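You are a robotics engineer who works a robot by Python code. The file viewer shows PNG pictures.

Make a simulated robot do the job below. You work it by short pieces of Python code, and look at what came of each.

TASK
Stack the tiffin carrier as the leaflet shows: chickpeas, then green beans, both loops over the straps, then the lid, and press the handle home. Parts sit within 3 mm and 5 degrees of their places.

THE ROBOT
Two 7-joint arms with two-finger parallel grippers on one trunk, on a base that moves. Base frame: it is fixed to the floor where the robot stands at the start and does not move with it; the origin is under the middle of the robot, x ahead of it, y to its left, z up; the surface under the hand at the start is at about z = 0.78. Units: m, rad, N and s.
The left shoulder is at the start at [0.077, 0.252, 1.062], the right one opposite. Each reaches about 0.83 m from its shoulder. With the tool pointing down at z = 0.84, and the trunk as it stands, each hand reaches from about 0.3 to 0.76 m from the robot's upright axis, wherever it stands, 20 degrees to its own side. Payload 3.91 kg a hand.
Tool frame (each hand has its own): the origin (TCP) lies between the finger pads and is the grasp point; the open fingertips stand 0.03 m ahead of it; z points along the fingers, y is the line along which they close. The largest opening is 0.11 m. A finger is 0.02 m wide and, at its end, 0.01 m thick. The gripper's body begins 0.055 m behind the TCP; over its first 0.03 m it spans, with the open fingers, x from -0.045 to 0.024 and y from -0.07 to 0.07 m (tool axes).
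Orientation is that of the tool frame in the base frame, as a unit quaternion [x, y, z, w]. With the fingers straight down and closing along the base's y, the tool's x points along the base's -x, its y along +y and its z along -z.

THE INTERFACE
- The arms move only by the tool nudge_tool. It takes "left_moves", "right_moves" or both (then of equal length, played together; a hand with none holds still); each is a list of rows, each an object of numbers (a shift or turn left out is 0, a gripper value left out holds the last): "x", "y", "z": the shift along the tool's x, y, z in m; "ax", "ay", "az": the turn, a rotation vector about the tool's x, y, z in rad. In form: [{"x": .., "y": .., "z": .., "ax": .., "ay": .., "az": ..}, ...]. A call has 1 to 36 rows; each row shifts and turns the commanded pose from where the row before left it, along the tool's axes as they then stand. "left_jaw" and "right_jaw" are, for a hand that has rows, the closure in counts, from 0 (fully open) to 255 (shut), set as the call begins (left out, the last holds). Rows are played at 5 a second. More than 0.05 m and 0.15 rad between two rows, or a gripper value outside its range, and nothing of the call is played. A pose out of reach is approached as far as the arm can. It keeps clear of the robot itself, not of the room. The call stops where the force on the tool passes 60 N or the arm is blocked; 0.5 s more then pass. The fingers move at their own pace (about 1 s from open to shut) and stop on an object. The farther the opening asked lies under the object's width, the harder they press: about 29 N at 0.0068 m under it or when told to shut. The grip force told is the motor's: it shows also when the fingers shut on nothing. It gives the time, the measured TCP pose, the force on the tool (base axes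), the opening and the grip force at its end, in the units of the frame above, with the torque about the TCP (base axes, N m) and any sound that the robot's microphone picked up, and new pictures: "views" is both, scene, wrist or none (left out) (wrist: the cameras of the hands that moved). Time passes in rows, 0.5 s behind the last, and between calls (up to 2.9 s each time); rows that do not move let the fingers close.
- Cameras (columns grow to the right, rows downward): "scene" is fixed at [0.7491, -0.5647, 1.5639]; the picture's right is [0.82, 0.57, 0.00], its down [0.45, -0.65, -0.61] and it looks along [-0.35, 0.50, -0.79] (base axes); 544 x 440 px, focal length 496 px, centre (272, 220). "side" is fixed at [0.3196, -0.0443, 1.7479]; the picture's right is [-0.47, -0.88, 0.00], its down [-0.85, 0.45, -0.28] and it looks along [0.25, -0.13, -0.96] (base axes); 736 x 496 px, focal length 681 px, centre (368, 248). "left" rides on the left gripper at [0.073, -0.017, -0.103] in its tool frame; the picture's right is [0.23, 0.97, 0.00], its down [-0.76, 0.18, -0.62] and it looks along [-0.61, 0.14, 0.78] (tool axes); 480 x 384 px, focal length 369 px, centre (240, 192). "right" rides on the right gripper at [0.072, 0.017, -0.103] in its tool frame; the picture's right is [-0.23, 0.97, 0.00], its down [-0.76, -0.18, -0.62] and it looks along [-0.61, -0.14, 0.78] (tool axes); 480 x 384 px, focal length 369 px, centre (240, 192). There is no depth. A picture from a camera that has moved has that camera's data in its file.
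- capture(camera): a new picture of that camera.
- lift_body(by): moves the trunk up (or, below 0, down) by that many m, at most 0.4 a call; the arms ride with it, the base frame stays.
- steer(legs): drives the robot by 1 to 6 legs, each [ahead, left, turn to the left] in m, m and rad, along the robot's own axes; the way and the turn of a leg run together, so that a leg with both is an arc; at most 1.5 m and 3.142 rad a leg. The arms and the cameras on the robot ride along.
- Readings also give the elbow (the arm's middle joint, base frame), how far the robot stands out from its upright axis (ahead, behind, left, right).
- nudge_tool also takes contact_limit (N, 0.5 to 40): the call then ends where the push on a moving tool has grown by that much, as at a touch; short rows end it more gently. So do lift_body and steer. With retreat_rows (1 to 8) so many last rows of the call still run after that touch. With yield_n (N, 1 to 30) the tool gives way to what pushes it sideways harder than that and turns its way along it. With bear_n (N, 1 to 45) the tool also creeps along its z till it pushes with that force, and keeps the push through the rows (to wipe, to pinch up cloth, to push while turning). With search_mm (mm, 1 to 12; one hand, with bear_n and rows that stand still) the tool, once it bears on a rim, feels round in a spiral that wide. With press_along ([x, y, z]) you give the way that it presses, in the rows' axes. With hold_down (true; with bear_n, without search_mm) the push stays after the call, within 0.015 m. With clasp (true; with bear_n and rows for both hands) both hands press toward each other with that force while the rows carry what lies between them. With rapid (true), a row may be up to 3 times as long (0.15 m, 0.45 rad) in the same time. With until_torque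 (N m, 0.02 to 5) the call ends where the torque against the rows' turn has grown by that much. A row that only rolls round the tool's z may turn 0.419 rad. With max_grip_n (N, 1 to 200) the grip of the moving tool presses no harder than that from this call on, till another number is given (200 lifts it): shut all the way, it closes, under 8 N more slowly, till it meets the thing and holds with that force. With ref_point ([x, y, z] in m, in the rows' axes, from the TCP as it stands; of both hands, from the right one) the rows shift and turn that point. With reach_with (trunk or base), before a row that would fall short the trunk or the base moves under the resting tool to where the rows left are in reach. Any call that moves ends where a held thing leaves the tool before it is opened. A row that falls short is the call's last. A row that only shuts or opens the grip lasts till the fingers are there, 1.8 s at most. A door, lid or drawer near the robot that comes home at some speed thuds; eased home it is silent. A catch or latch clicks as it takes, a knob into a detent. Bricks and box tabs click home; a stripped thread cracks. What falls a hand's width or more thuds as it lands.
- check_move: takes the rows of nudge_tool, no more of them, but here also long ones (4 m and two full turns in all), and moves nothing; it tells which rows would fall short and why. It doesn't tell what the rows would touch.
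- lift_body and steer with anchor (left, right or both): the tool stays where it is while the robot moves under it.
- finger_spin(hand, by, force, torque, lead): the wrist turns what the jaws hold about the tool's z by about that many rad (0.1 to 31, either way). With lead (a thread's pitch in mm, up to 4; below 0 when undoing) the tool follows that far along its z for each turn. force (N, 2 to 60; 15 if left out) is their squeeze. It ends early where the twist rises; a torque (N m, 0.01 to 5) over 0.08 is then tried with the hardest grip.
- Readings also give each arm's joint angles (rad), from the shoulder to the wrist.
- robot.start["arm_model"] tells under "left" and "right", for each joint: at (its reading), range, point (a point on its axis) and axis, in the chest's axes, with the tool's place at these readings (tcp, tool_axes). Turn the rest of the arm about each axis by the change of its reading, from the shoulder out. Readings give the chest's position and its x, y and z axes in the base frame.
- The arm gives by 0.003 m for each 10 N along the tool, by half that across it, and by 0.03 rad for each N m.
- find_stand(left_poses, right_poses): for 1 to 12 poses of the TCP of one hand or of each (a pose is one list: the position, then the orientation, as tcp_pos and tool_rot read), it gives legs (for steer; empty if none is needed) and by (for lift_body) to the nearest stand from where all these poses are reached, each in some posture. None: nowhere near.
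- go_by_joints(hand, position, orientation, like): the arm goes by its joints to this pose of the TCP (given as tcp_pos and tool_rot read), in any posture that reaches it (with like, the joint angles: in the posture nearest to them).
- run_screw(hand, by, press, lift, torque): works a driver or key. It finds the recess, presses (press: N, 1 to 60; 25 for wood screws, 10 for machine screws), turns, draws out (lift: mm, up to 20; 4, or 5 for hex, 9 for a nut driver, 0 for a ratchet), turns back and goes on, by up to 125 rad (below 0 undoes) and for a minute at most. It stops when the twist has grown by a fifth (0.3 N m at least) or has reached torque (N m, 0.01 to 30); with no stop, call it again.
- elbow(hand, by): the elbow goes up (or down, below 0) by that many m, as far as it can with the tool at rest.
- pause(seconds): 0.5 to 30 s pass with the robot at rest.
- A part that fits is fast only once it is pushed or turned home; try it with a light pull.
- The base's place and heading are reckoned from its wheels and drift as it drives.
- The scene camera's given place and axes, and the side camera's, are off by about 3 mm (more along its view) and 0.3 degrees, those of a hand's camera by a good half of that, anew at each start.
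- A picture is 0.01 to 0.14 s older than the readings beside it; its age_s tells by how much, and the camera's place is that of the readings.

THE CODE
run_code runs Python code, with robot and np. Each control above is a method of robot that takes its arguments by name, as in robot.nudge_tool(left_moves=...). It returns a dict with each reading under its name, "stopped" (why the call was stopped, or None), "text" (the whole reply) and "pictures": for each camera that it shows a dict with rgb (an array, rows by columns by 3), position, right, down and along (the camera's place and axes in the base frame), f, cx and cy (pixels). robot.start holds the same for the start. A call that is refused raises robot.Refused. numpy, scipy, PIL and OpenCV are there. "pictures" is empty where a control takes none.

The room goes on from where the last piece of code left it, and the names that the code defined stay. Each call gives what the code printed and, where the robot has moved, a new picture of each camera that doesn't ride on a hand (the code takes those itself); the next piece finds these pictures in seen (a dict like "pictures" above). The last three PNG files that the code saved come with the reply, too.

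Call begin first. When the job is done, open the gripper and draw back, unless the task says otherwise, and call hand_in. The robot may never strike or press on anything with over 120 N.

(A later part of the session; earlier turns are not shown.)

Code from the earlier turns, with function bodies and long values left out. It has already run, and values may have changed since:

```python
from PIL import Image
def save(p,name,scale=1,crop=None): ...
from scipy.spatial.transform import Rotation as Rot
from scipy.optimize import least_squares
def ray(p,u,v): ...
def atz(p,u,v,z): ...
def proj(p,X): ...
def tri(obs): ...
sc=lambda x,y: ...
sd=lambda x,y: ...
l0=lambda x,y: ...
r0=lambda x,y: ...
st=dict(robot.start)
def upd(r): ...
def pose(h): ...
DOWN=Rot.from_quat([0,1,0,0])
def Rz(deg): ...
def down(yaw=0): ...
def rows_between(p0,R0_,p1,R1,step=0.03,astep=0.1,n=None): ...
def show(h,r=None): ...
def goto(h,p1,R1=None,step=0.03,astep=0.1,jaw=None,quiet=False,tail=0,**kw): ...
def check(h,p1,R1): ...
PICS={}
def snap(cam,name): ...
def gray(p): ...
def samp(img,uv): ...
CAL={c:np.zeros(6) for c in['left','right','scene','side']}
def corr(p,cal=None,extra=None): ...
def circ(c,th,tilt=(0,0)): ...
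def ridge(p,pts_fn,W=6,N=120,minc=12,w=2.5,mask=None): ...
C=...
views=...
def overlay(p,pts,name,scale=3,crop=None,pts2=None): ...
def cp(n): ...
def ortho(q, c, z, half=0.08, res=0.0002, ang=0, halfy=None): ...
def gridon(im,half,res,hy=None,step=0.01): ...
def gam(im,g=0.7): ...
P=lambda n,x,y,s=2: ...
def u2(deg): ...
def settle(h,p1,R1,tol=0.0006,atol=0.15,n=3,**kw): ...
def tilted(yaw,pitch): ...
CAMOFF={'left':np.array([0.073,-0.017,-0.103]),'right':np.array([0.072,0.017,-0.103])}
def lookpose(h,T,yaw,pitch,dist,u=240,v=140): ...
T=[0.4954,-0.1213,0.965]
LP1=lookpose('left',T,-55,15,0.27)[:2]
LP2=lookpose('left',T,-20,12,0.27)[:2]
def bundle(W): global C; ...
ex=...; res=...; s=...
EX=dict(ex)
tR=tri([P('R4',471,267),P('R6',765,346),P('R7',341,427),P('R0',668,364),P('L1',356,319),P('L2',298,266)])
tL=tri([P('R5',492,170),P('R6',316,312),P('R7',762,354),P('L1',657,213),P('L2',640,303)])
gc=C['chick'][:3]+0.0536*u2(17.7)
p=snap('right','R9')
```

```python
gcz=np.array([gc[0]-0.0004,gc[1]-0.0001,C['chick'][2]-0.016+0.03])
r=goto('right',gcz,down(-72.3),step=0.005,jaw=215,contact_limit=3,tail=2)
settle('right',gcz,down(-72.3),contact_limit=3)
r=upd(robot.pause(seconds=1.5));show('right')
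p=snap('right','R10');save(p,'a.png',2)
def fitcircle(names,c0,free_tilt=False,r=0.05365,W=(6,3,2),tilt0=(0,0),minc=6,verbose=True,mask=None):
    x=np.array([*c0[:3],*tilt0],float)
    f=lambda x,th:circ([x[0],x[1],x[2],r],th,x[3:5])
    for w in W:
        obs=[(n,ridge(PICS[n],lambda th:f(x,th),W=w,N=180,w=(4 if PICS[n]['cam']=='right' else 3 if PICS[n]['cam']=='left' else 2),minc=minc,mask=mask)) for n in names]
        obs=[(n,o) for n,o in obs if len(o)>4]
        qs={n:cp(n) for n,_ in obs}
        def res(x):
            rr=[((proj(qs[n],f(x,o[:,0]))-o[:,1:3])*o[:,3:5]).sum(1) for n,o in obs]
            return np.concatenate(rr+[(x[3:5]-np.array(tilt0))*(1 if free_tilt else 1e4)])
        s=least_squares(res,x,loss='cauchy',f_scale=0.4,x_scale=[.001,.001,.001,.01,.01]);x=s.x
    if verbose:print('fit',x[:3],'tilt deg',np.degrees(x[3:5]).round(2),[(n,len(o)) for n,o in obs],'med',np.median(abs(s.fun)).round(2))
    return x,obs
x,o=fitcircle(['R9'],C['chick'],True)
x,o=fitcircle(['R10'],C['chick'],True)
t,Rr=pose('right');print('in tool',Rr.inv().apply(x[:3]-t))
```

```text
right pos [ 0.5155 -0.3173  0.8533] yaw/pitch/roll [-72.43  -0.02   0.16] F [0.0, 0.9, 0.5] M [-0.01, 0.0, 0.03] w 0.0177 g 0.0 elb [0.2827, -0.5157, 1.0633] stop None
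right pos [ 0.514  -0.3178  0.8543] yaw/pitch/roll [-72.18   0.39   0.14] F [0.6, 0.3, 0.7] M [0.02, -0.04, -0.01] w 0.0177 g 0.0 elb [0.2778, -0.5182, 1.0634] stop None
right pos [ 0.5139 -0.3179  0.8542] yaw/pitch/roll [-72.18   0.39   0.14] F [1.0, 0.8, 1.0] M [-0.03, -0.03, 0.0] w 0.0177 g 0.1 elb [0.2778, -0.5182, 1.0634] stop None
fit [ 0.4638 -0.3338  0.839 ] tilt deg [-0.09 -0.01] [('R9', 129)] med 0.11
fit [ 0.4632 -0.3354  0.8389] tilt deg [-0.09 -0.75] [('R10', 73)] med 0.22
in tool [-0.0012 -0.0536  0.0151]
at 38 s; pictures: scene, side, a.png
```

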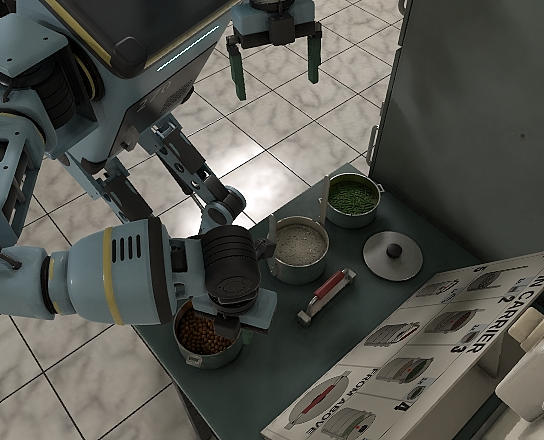

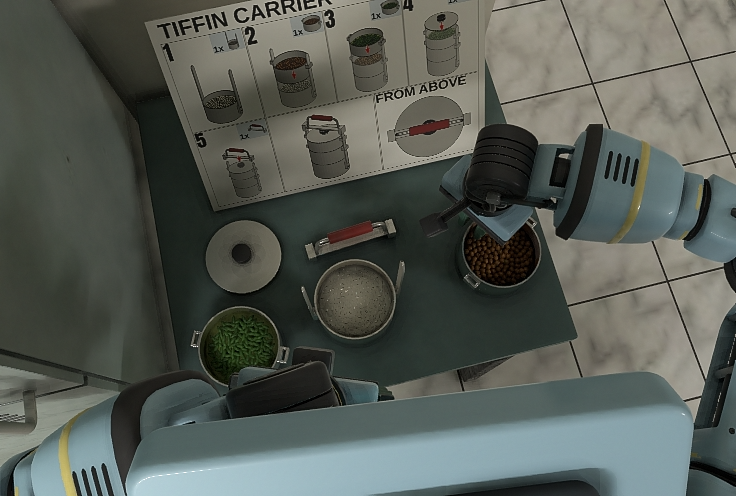

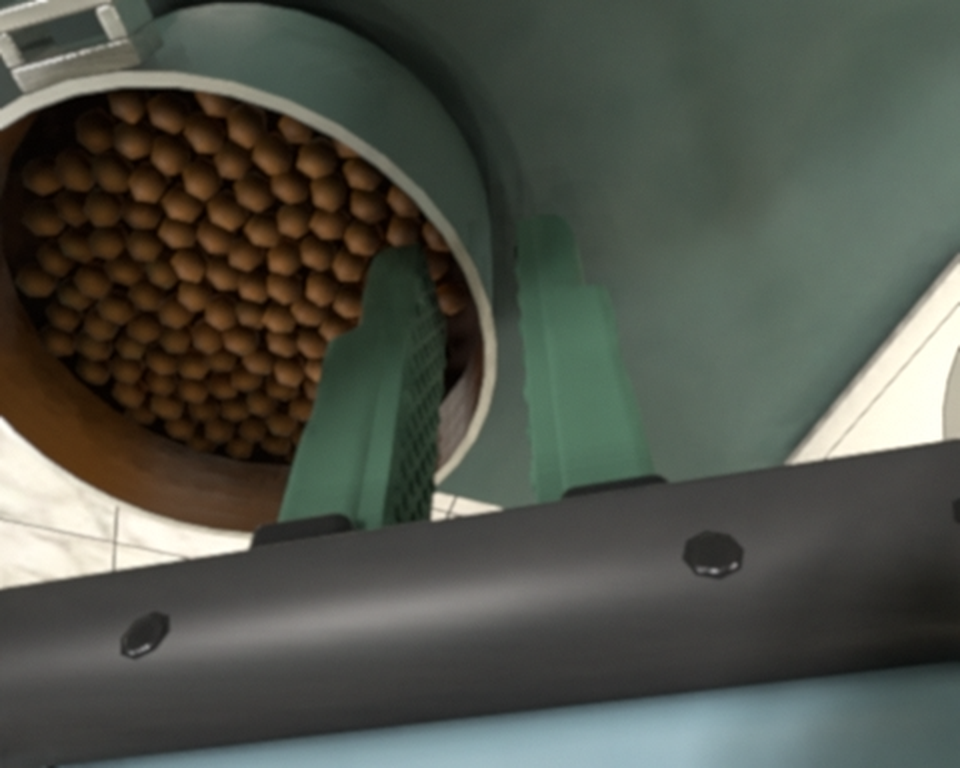

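```python
r=upd(robot.nudge_tool(right_moves=[{'z':0.001},{'x':0}],contact_limit=3));show('right')
r=upd(robot.nudge_tool(right_moves=[{'x':0}]*3,right_jaw=240));show('right')
r=upd(robot.nudge_tool(right_moves=[{'x':0}]*5,right_jaw=255));show('right')
p=snap('right','R11');save(p,'a.png',2)
x,o=fitcircle(['R11'],C['chick'],True)
t,Rr=pose('right');print('in tool',Rr.inv().apply(x[:3]-t))
r=upd(robot.nudge_tool(right_moves=[{'z':-0.003}]*6+[{'x':0}]*3));show('right');print(r['text'][-300:])
r=upd(robot.pause(seconds=2));show('right')
p=snap('right','R12');save(p,'b.png',2)
x,o=fitcircle(['R12'],x[:3]+[0,0,0.016],True,W=(14,6,3,2))
t,Rr=pose('right');print('in tool',Rr.inv().apply(x[:3]-t))
```

```text
right pos [ 0.5145 -0.3176  0.8533] yaw/pitch/roll [-72.27   0.39   0.14] F [-0.1, -0.4, 0.3] M [0.02, 0.0, 0.03] w 0.0177 g 0.0 elb [0.2788, -0.5184, 1.0644] stop None
right pos [ 0.5145 -0.3176  0.8533] yaw/pitch/roll [-72.27   0.39   0.14] F [0.4, -0.5, -0.8] M [-0.01, 0.02, 0.04] w 0.0073 g 0.1 elb [0.2788, -0.5184, 1.0644] stop None
right pos [ 0.5147 -0.3175  0.8533] yaw/pitch/roll [-72.27   0.39   0.14] F [1.1, 0.5, 0.3] M [0.0, 0.01, -0.02] w 0.0028 g 28.4 elb [0.2788, -0.5184, 1.0644] stop None
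fit [ 0.4636 -0.3344  0.8425] tilt deg [ 1.86 -1.8 ] [('R11', 31)] med 0.2
in tool [-0.0006 -0.0538  0.0107]
right pos [ 0.514  -0.3188  0.8711] yaw/pitch/roll [-72.18   0.23   0.12] F [-0.3, -0.8, -3.3] M [0.06, -0.19, 0.02] w 0.0033 g 28.8 elb [0.2794, -0.5173, 1.0753] stop None
about the tool's z of: [4.014, -1.92]
trunk travel left (down, up): [-0.325, 0.189]
robot x, y, heading: [-0.0031, -0.0024, -0.006]
stands out: [0.575, 0.311, 0.339, 0.588]
chest position: [0.0609, 0.0002, 1.0718]
chest axes: [[0.8454, 0.0001, -0.5341], [0.0, 1.0, 0.0001], [0.5341, -0.0001, 0.8454]]
right pos [ 0.5139 -0.3187  0.8709] yaw/pitch/roll [-72.18   0.3    0.21] F [-0.2, -0.3, -3.9] M [0.04, -0.19, 0.03] w 0.0033 g 28.6 elb [0.2794, -0.5173, 1.0753] stop None
fit [ 0.4617 -0.334   0.8593] tilt deg [-2.11 -2.31] [('R12', 37)] med 0.19
in tool [ 0.0013 -0.0545  0.0114]
at 45 s; pictures: scene, side, a.png, b.png
```

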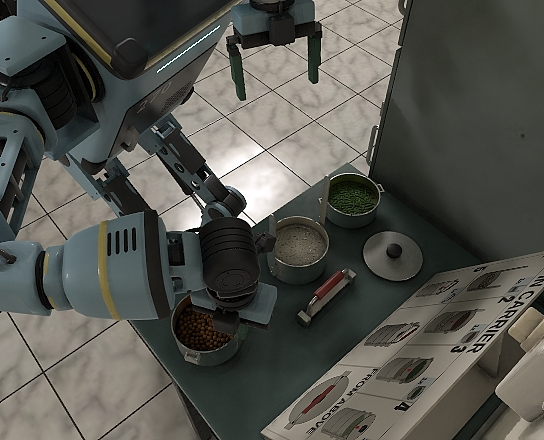

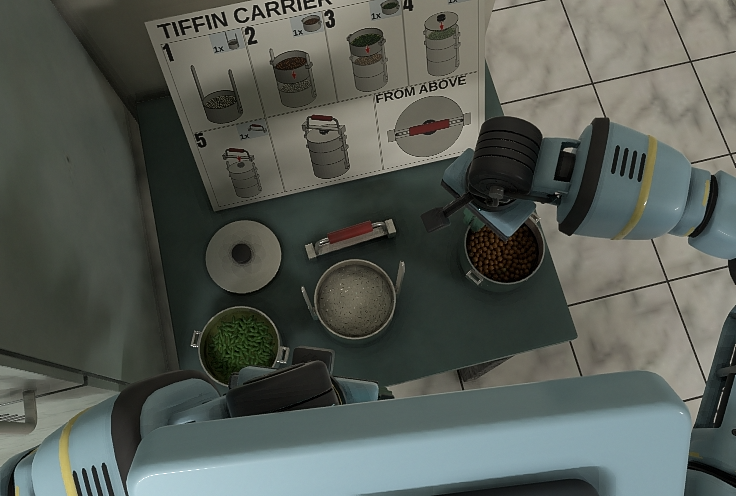

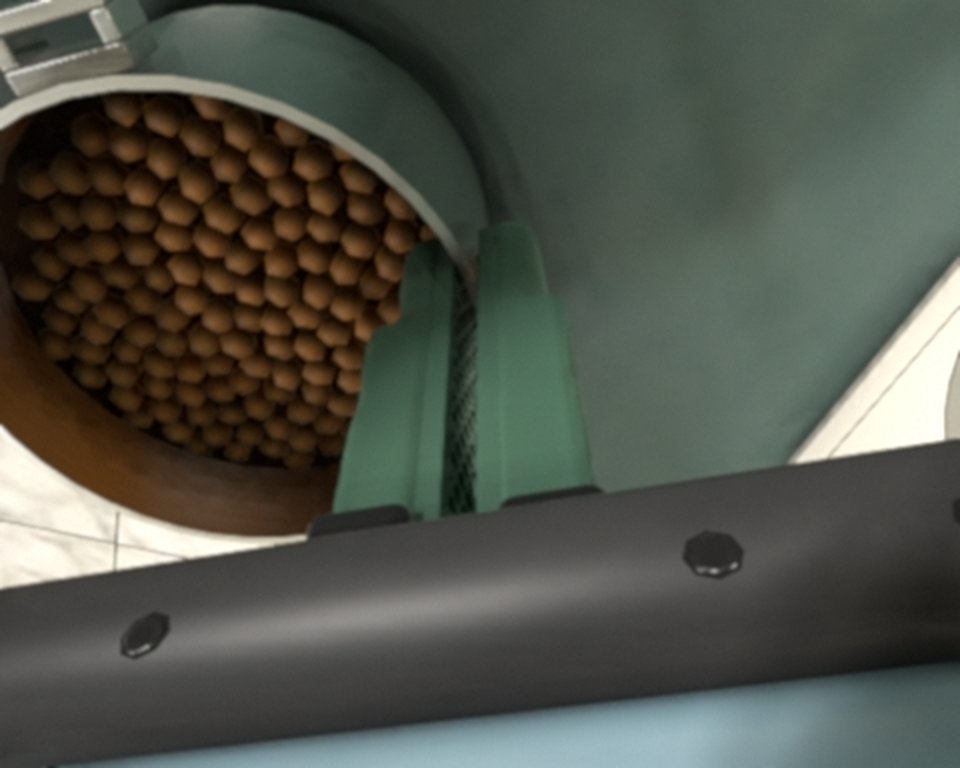

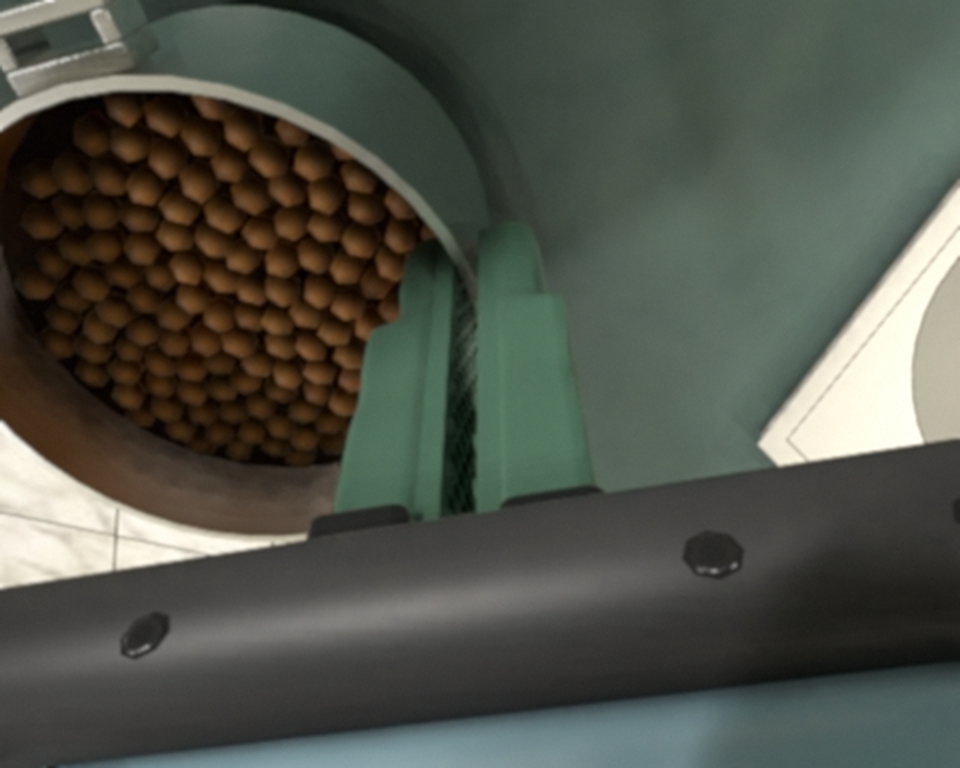

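```python
t,Rr=pose('right')
goto('right',[t[0],t[1],1.068],down(-72.3),step=0.015)
tipR=tR[0].copy();tipL=tL[0].copy();B=(tipR+tipL)/2;SA=np.degrees(np.arctan2(*(tipL-tipR)[1::-1]));print(B,SA,np.linalg.norm(tipL-tipR))
cin=np.array([-0.0008,-0.0537,0.0140])
Rt=down(SA-180)
def tcp_for(center,Rt,cin): return np.array(center)-Rt.apply(cin)
pt=tcp_for([B[0],B[1],1.054],Rt,cin);print(pt)
goto('right',pt,Rt,step=0.012,astep=0.05,tail=2)
settle('right',pt,Rt)
p=snap('right','R13');save(p,'a.png',2)
p=snap('left','L3');save(p,'b.png',2)
```

```text
right pos [ 0.5141 -0.318   1.0668] yaw/pitch/roll [-72.18   0.09  -0.07] F [0.0, 0.6, -3.2] M [0.05, -0.19, -0.05] w 0.0033 g 28.9 elb [0.2854, -0.4946, 1.145] stop None
[ 0.4958 -0.1212  0.9732] 76.75312249257148 0.11983799796267168
[ 0.5483 -0.1327  1.068 ]
right pos [ 0.5483 -0.132   1.0682] yaw/pitch/roll [-103.4    -0.23    0.11] F [0.3, -0.4, -3.5] M [-0.06, -0.22, -0.02] w 0.0033 g 28.7 elb [0.3676, -0.371, 1.1773] stop None
right pos [ 0.5457 -0.1338  1.0685] yaw/pitch/roll [-103.33    0.05   -0.25] F [-0.2, 0.0, -4.2] M [-0.03, -0.21, 0.01] w 0.0033 g 28.7 elb [0.3658, -0.3726, 1.1804] stop None
at 55 s; pictures: scene, side, a.png, b.png
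```

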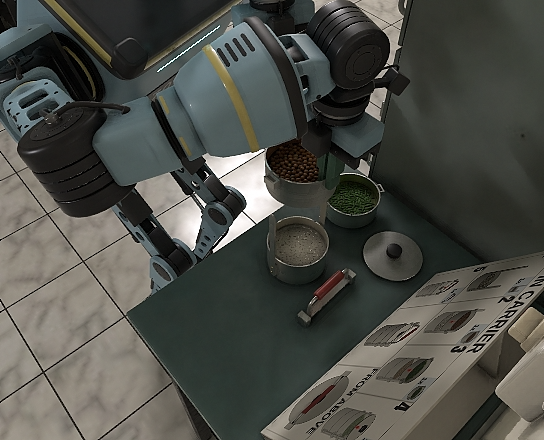

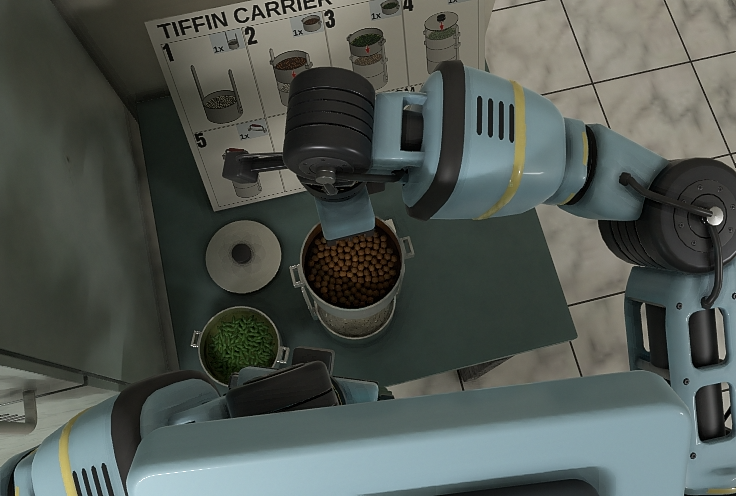

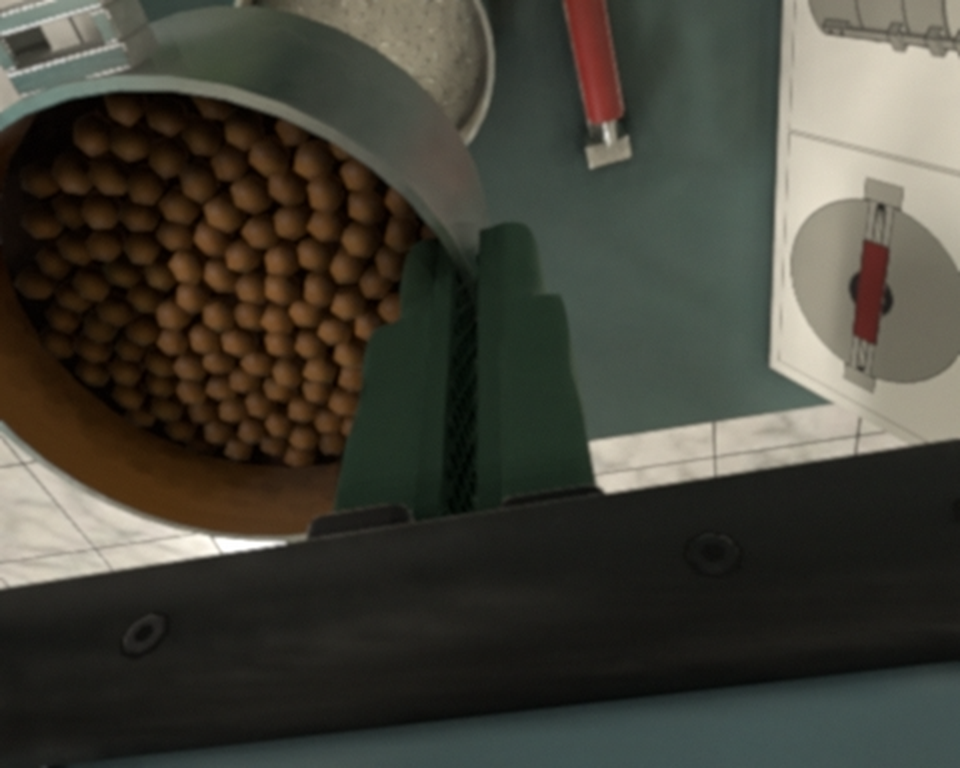

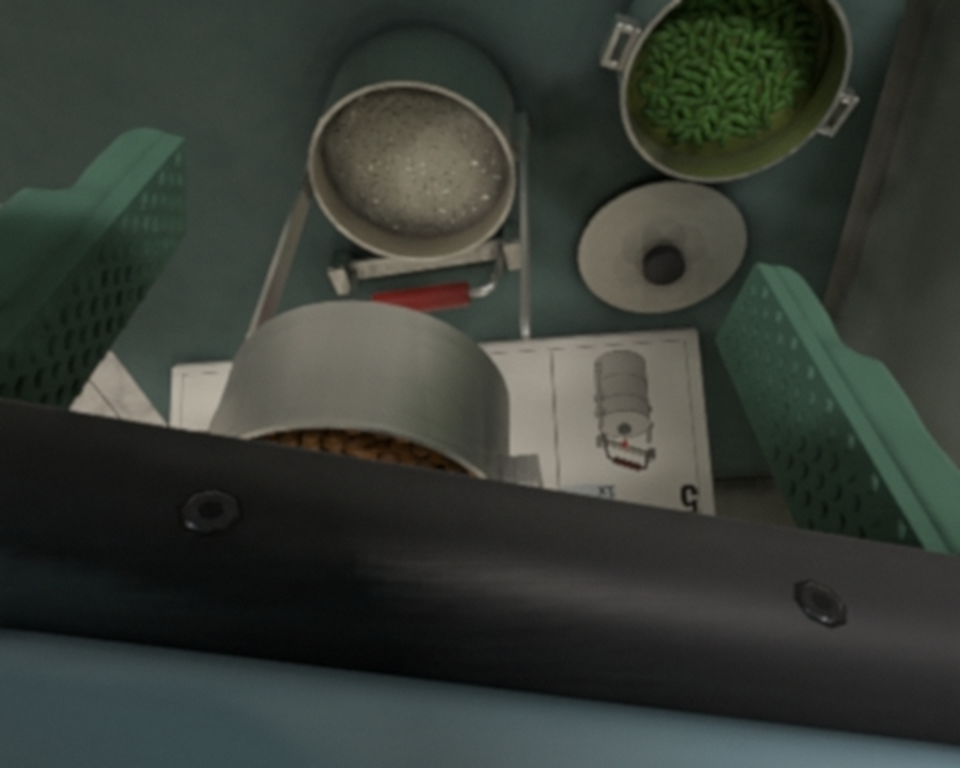

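```python
def nudge(h,dw=(0,0,0),rot=(0,0,0),n=1,tail=2,ref=None,**kw):
    t,Rr=pose(h);d=Rr.inv().apply(np.array(dw,float))/n;a=Rr.inv().apply(np.radians(rot))/n
    rows=[dict(x=float(d[0]),y=float(d[1]),z=float(d[2]),ax=float(a[0]),ay=float(a[1]),az=float(a[2]))]*n+[{'x':0.0}]*tail
    if ref is not None: kw['ref_point']=[float(v) for v in ref]
    return upd(robot.nudge_tool(**{h+'_moves':rows},**kw))
def camt(h):
    p=robot.capture(camera=h)['pictures'][h]
    p0=PICS['R0' if h=='right' else 'L0']
    M=np.stack([p['right'],p['down'],p['along']],1);M0=p0['R'].inv().as_matrix()@np.stack([p0['right'],p0['down'],p0['along']],1)
    Rr=Rot.from_matrix(M@M0.T);off=p0['R'].inv().apply(p0['position']-p0['tcp'])
    return p['position']-Rr.apply(off),np.round((Rr*DOWN.inv()).as_euler('ZYX',degrees=True),2)
def brief(tag):
    t,Rr=pose('right');print(tag,t,np.round((Rr*DOWN.inv()).as_euler('ZYX',degrees=True),2),'cam',*camt('right'),st['chest position'],st['time_s'])
brief('now')
upd(robot.pause(seconds=1));brief('pause')
for d in[(0,0,0),(0.001,0,0),(0.001,0,0),(0.001,0,0),(0,0.001,0),(0,0,-0.002),(0,0,-0.002),(-0.001,0,0),(0,0,0)]:
    nudge('right',d);brief(str(d))
```

```text
now [ 0.5457 -0.1338  1.0685] [-103.33    0.05   -0.25] cam [ 0.5454 -0.1327  1.0677] [-103.39    0.12   -0.14] [0.0608, 0.0003, 1.0719] 54.7
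pause [ 0.546  -0.134   1.0685] [-103.33    0.05   -0.25] cam [ 0.5457 -0.1329  1.0677] [-103.42    0.13   -0.13] [0.0609, 0.0002, 1.072] 55.7
(0, 0, 0) [ 0.5459 -0.1339  1.0685] [-103.33    0.05   -0.25] cam [ 0.5456 -0.1329  1.0677] [-103.42    0.13   -0.13] [0.0609, 0.0002, 1.072] 56.4
(0.001, 0, 0) [ 0.5474 -0.1329  1.0695] [-103.33    0.05   -0.25] cam [ 0.5476 -0.1329  1.0682] [-103.39   -0.07   -0.12] [0.0609, 0.0002, 1.072] 57.1
(0.001, 0, 0) [ 0.548  -0.1312  1.0686] [-103.33    0.05   -0.25] cam [ 0.5483 -0.1322  1.0689] [-103.37    0.02   -0.15] [0.0609, 0.0002, 1.072] 57.8
(0.001, 0, 0) [ 0.5485 -0.1313  1.0683] [-103.33    0.05   -0.25] cam [ 0.5488 -0.1323  1.0686] [-103.37    0.02   -0.15] [0.0609, 0.0002, 1.072] 58.5
(0, 0.001, 0) [ 0.5501 -0.13    1.0687] [-103.32   -0.11   -0.23] cam [ 0.5495 -0.1294  1.0691] [-103.36   -0.02   -0.09] [0.0609, 0.0003, 1.072] 59.2
(0, 0, -0.002) [ 0.5493 -0.129   1.0678] [-103.33    0.05   -0.25] cam [ 0.5475 -0.13    1.0686] [-103.46    0.06   -0.11] [0.0609, 0.0003, 1.072] 59.9
(0, 0, -0.002) [ 0.549  -0.1307  1.065 ] [-103.33    0.05   -0.25] cam [ 0.5479 -0.1312  1.066 ] [-103.43   -0.03   -0.09] [0.0609, 0.0003, 1.072] 60.6
(-0.001, 0, 0) [ 0.549  -0.1308  1.0651] [-103.33    0.05   -0.25] cam [ 0.548  -0.1314  1.0661] [-103.44   -0.02   -0.09] [0.0609, 0.0002, 1.072] 61.3
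(0, 0, 0) [ 0.549  -0.1308  1.0651] [-103.33    0.05   -0.25] cam [ 0.548  -0.1314  1.0661] [-103.44   -0.02   -0.09] [0.0609, 0.0002, 1.072] 62.0
at 62 s; pictures: scene, side
```

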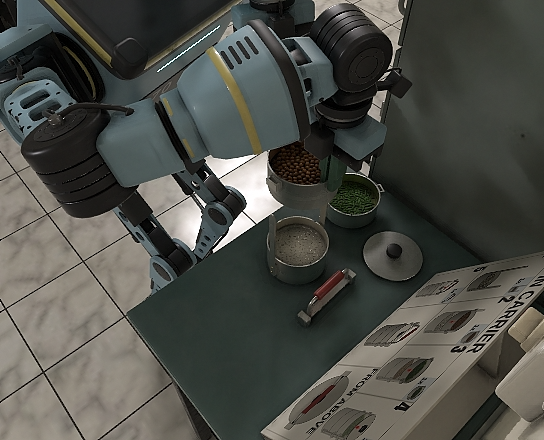

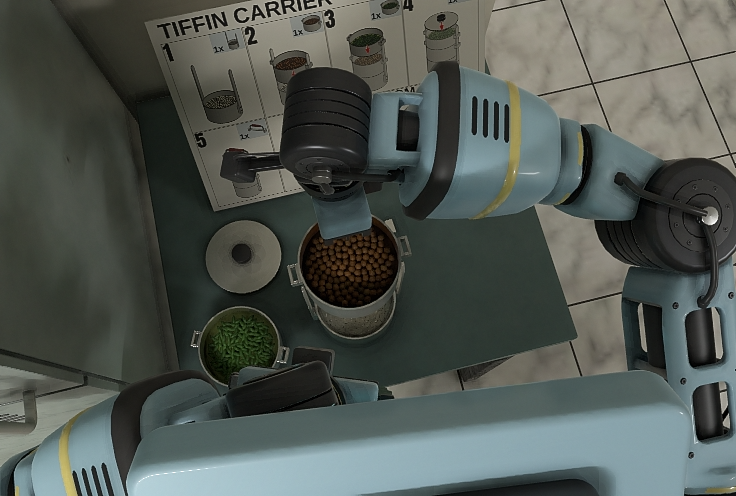

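```python
nudge('right',(0,-0.0012,0));brief('a')
nudge('right',(0,0,-0.03),n=8,contact_limit=2.5);brief('b');show('right')
if not st['stopped']:
    nudge('right',(0,0,-0.031),n=8,contact_limit=2.5);brief('c');show('right')
p=snap('right','R14');save(p,'a.png',2)
p=snap('left','L4');save(gam(p['rgb']),'b.png',4,(60,20,330,260))
p=snap('side','D4');save(gam(p['rgb']),'c.png',6,(270,200,430,350))
```

```text
a [ 0.5487 -0.132   1.066 ] [-103.33    0.05   -0.25] cam [ 0.5486 -0.1315  1.066 ] [-103.38    0.05   -0.09] [0.0609, 0.0003, 1.072] 62.7
b [ 0.5484 -0.1312  1.037 ] [-103.32   -0.11   -0.23] cam [ 0.5476 -0.1306  1.0358] [-103.5    -0.1    -0.18] [0.0608, 0.0002, 1.072] 64.9
right pos [ 0.5484 -0.1312  1.037 ] yaw/pitch/roll [-103.32   -0.11   -0.23] F [0.4, -0.7, -3.9] M [-0.06, -0.23, 0.0] w 0.0033 g 28.4 elb [0.3696, -0.3746, 1.1645] stop None
c [ 0.5489 -0.133   1.0042] [-103.33    0.05   -0.25] cam [ 0.5497 -0.1327  1.0047] [-103.4     0.01   -0.08] [0.0609, 0.0003, 1.072] 67.1
right pos [ 0.5489 -0.133   1.0042] yaw/pitch/roll [-103.33    0.05   -0.25] F [-0.3, 0.5, -4.7] M [-0.05, -0.18, -0.04] w 0.0033 g 29.0 elb [0.3702, -0.3818, 1.1489] stop None
at 67 s; pictures: scene, side, a.png, b.png, c.png
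```

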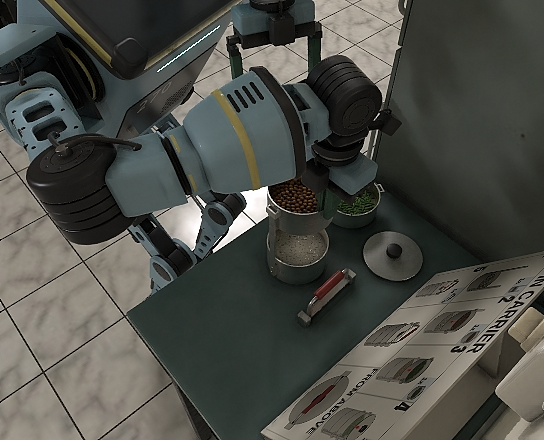

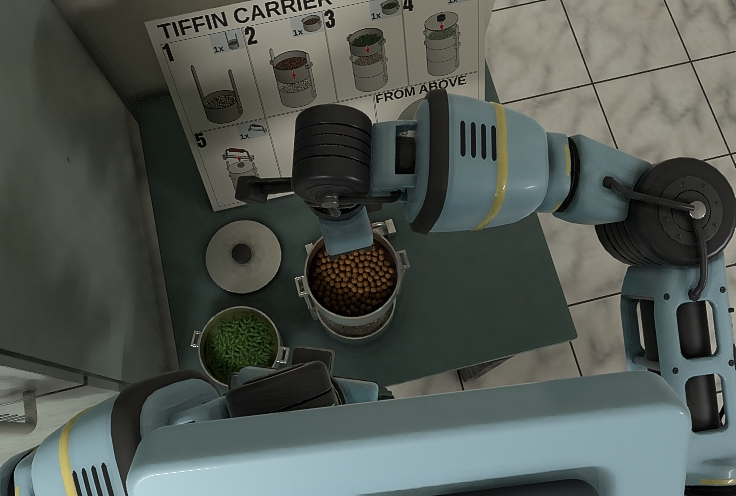

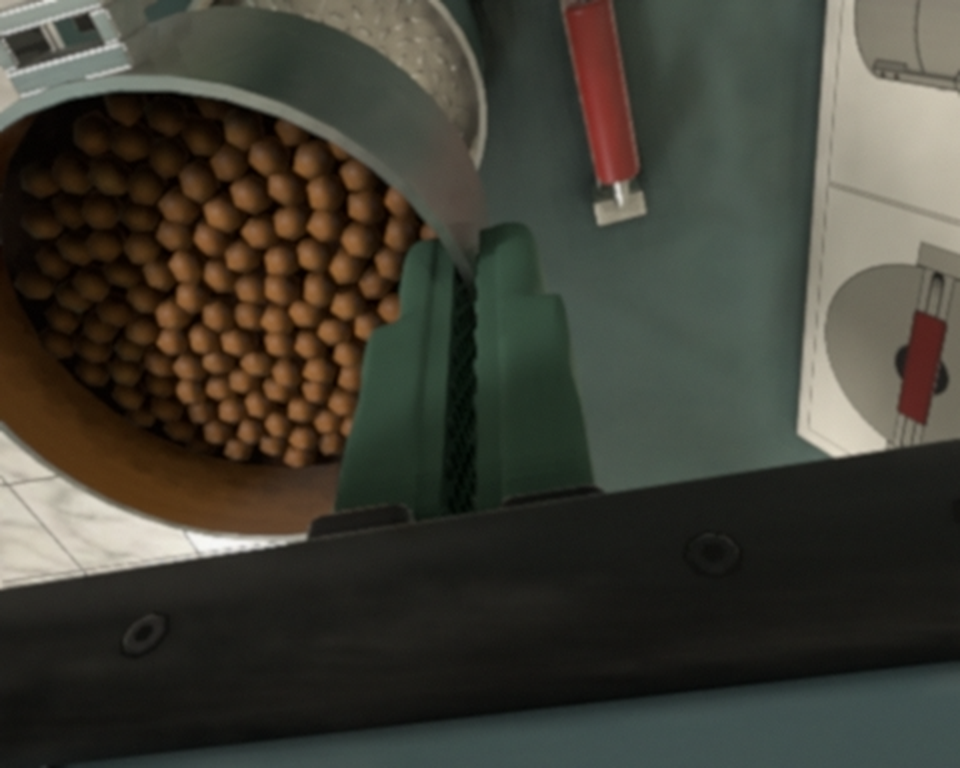

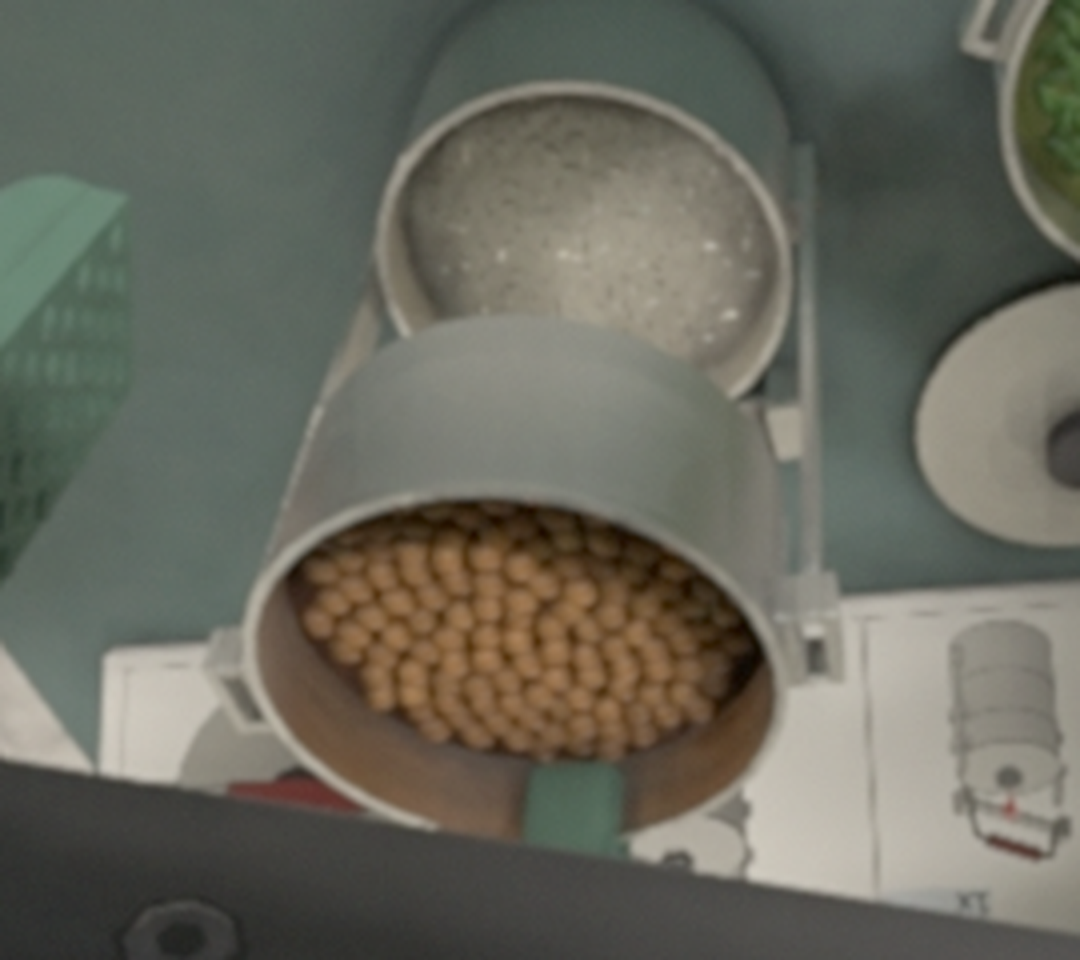

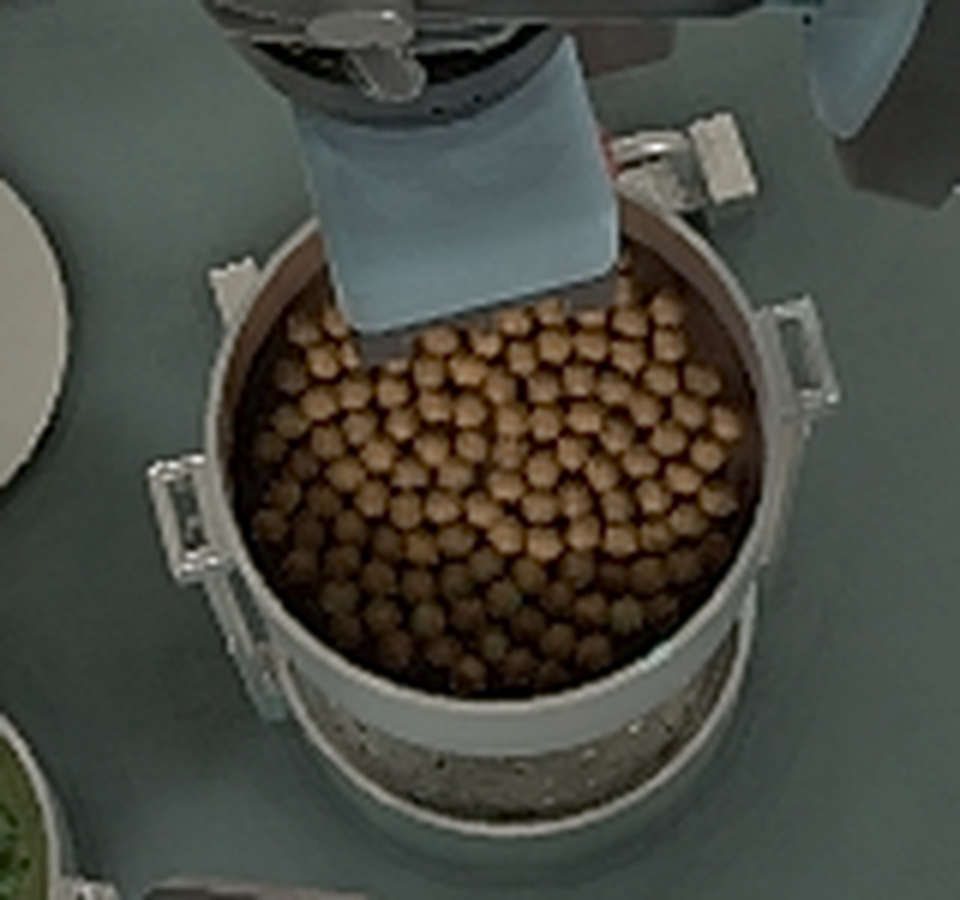

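```python
def refine_cam(n,circs,W=(4,2),pts=()):
    p=PICS[n];e=np.zeros(6)
    for w in W:
        obs=[]
        for c in circs:
            pp=dict(corr(p,extra=e));pp['cam0']=1
            save_cal=CAL[p['cam']].copy();CAL[p['cam']]=save_cal+e
            o=ridge(p,lambda th:circ(c,th),W=w,w=3,minc=6,N=180);CAL[p['cam']]=save_cal
            if len(o)>5:obs.append((c,o))
        def res(e):
            q=corr(p,extra=e)
            return np.concatenate([((proj(q,circ(c,o[:,0]))-o[:,1:3])*o[:,3:5]).sum(1) for c,o in obs]+[3*(proj(q,X)[0]-uv) for X,uv in pts]+[e[:3]/0.0005,e[3:]/0.0012])
        s=least_squares(res,e,loss='cauchy',f_scale=1,x_scale=0.001);e=s.x
    EX[n]=e;print(n,'extra',e,[len(o) for c,o in obs],np.median(abs(s.fun)).round(2))
refine_cam('L3',[C['base'],C['bean']]);EX['L4']=EX['L3'];refine_cam('L4',[C['base'],C['bean']])
p=snap('scene','S4')
c0=[B[0],B[1],0.990]
for ns in(['L4'],['D4'],['L4','D4'],['L4','D4','S4']):x,o=fitcircle(ns,c0,True,W=(4,2))
xc=x
ims=[gridon(gam(ortho(cp(n),B,xc[2]-0.004,0.08,0.00015,SA,0.02)),0.08,0.00015,0.02) for n in['L4','D4','S4','R14']]
Image.fromarray(np.vstack(ims)).save('a.png')
print('offset along strap, across',(xc[:3]-B)@u2(SA),(xc[:3]-B)@u2(SA+90))
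im=overlay(dict(rgb=gam(PICS['R14']['rgb'])),proj(cp('R14'),np.array([tipL+[0,0,-z] for z in np.arange(0,0.1,0.01)])),'b.png',10,(0,0,90,60))
```

```text
L3 extra [-0.0011 -0.0001 -0.0001  0.001  -0.0005  0.0006] [170, 130] 0.11
L4 extra [-0.001  -0.0002 -0.0003  0.0004 -0.0006 -0.0001] [124, 131] 0.1
fit [ 0.497  -0.1212  0.9914] tilt deg [ 0.35 -0.55] [('L4', 105)] med 0.11
fit [ 0.4973 -0.1212  0.9911] tilt deg [-0.07 -0.37] [('D4', 113)] med 0.09
fit [ 0.4972 -0.1213  0.9913] tilt deg [ 0.43 -0.59] [('L4', 105), ('D4', 115)] med 0.12
fit [ 0.4972 -0.1213  0.9913] tilt deg [ 0.42 -0.58] [('L4', 105), ('D4', 114), ('S4', 54)] med 0.12
offset along strap, across 0.00021883005789837944 -0.0013478688218422547
at 67 s; pictures: a.png, b.png
```

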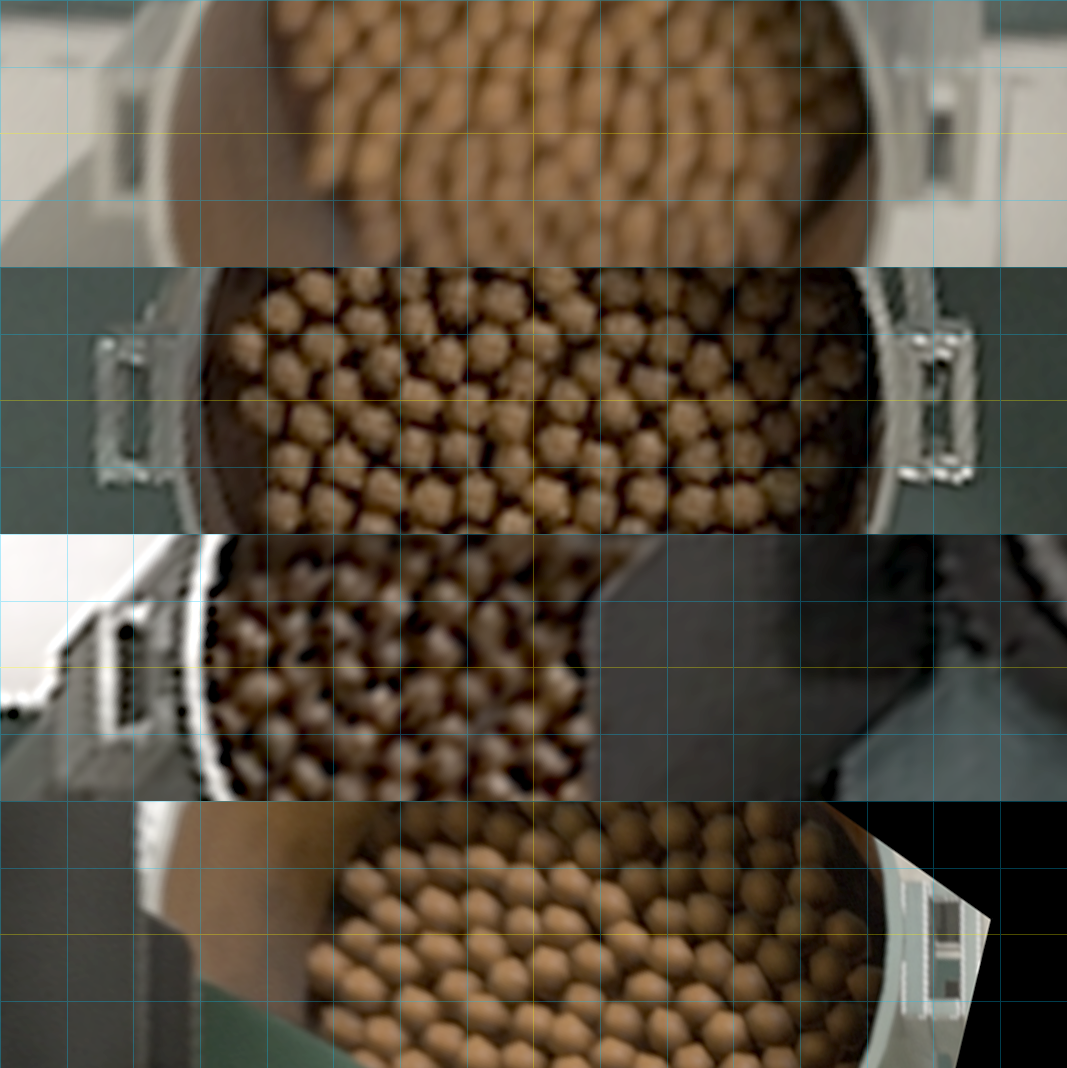

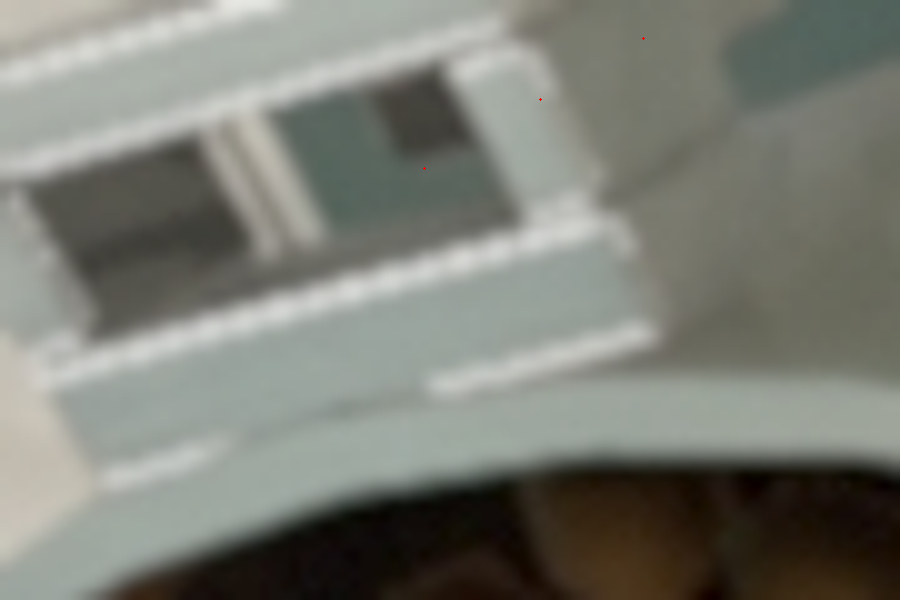

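```python
cnt=[10]
def measure(zguess,save_ortho=True,statics=('base','bean')):
    cnt[0]+=1;k=cnt[0]
    ln,dn='L%d'%k,'D%d'%k
    snap('left',ln);snap('side',dn)
    refine_cam(ln,[C[s] for s in statics])
    x,o=fitcircle([ln,dn],[B[0],B[1],zguess],True,W=(5,3,2))
    print('   along %.1f across %.1f  z %.4f'%(1e3*(x[:3]-B)@u2(SA),1e3*(x[:3]-B)@u2(SA+90),x[2]))
    return x,ln,dn
nudge('right',0.0012*u2(SA+90)+[0,0,-0.006],n=3,contact_limit=2.5);show('right')
x,ln,dn=measure(pose('right')[0][2]-0.013)
save(gam(PICS[ln]['rgb']),'b.png',4,(60,20,330,260))
p=snap('right','R15');save(gam(p['rgb']),'a.png',8,(0,0,120,80))
```

```text
right pos [ 0.5492 -0.1313  0.998 ] yaw/pitch/roll [-103.33    0.05   -0.25] F [-0.3, 1.0, -4.1] M [-0.07, -0.21, 0.01] w 0.0033 g 29.0 elb [0.3747, -0.3803, 1.1464] stop None
L11 extra [-0.0009 -0.0002 -0.0003  0.0004 -0.0006 -0.0002] [116, 133] 0.1
fit [ 0.4963 -0.1198  0.9851] tilt deg [ 0.38 -0.52] [('L11', 100), ('D11', 121)] med 0.1
   along 1.5 across -0.1  z 0.9851
at 68 s; pictures: scene, side, b.png, a.png
```

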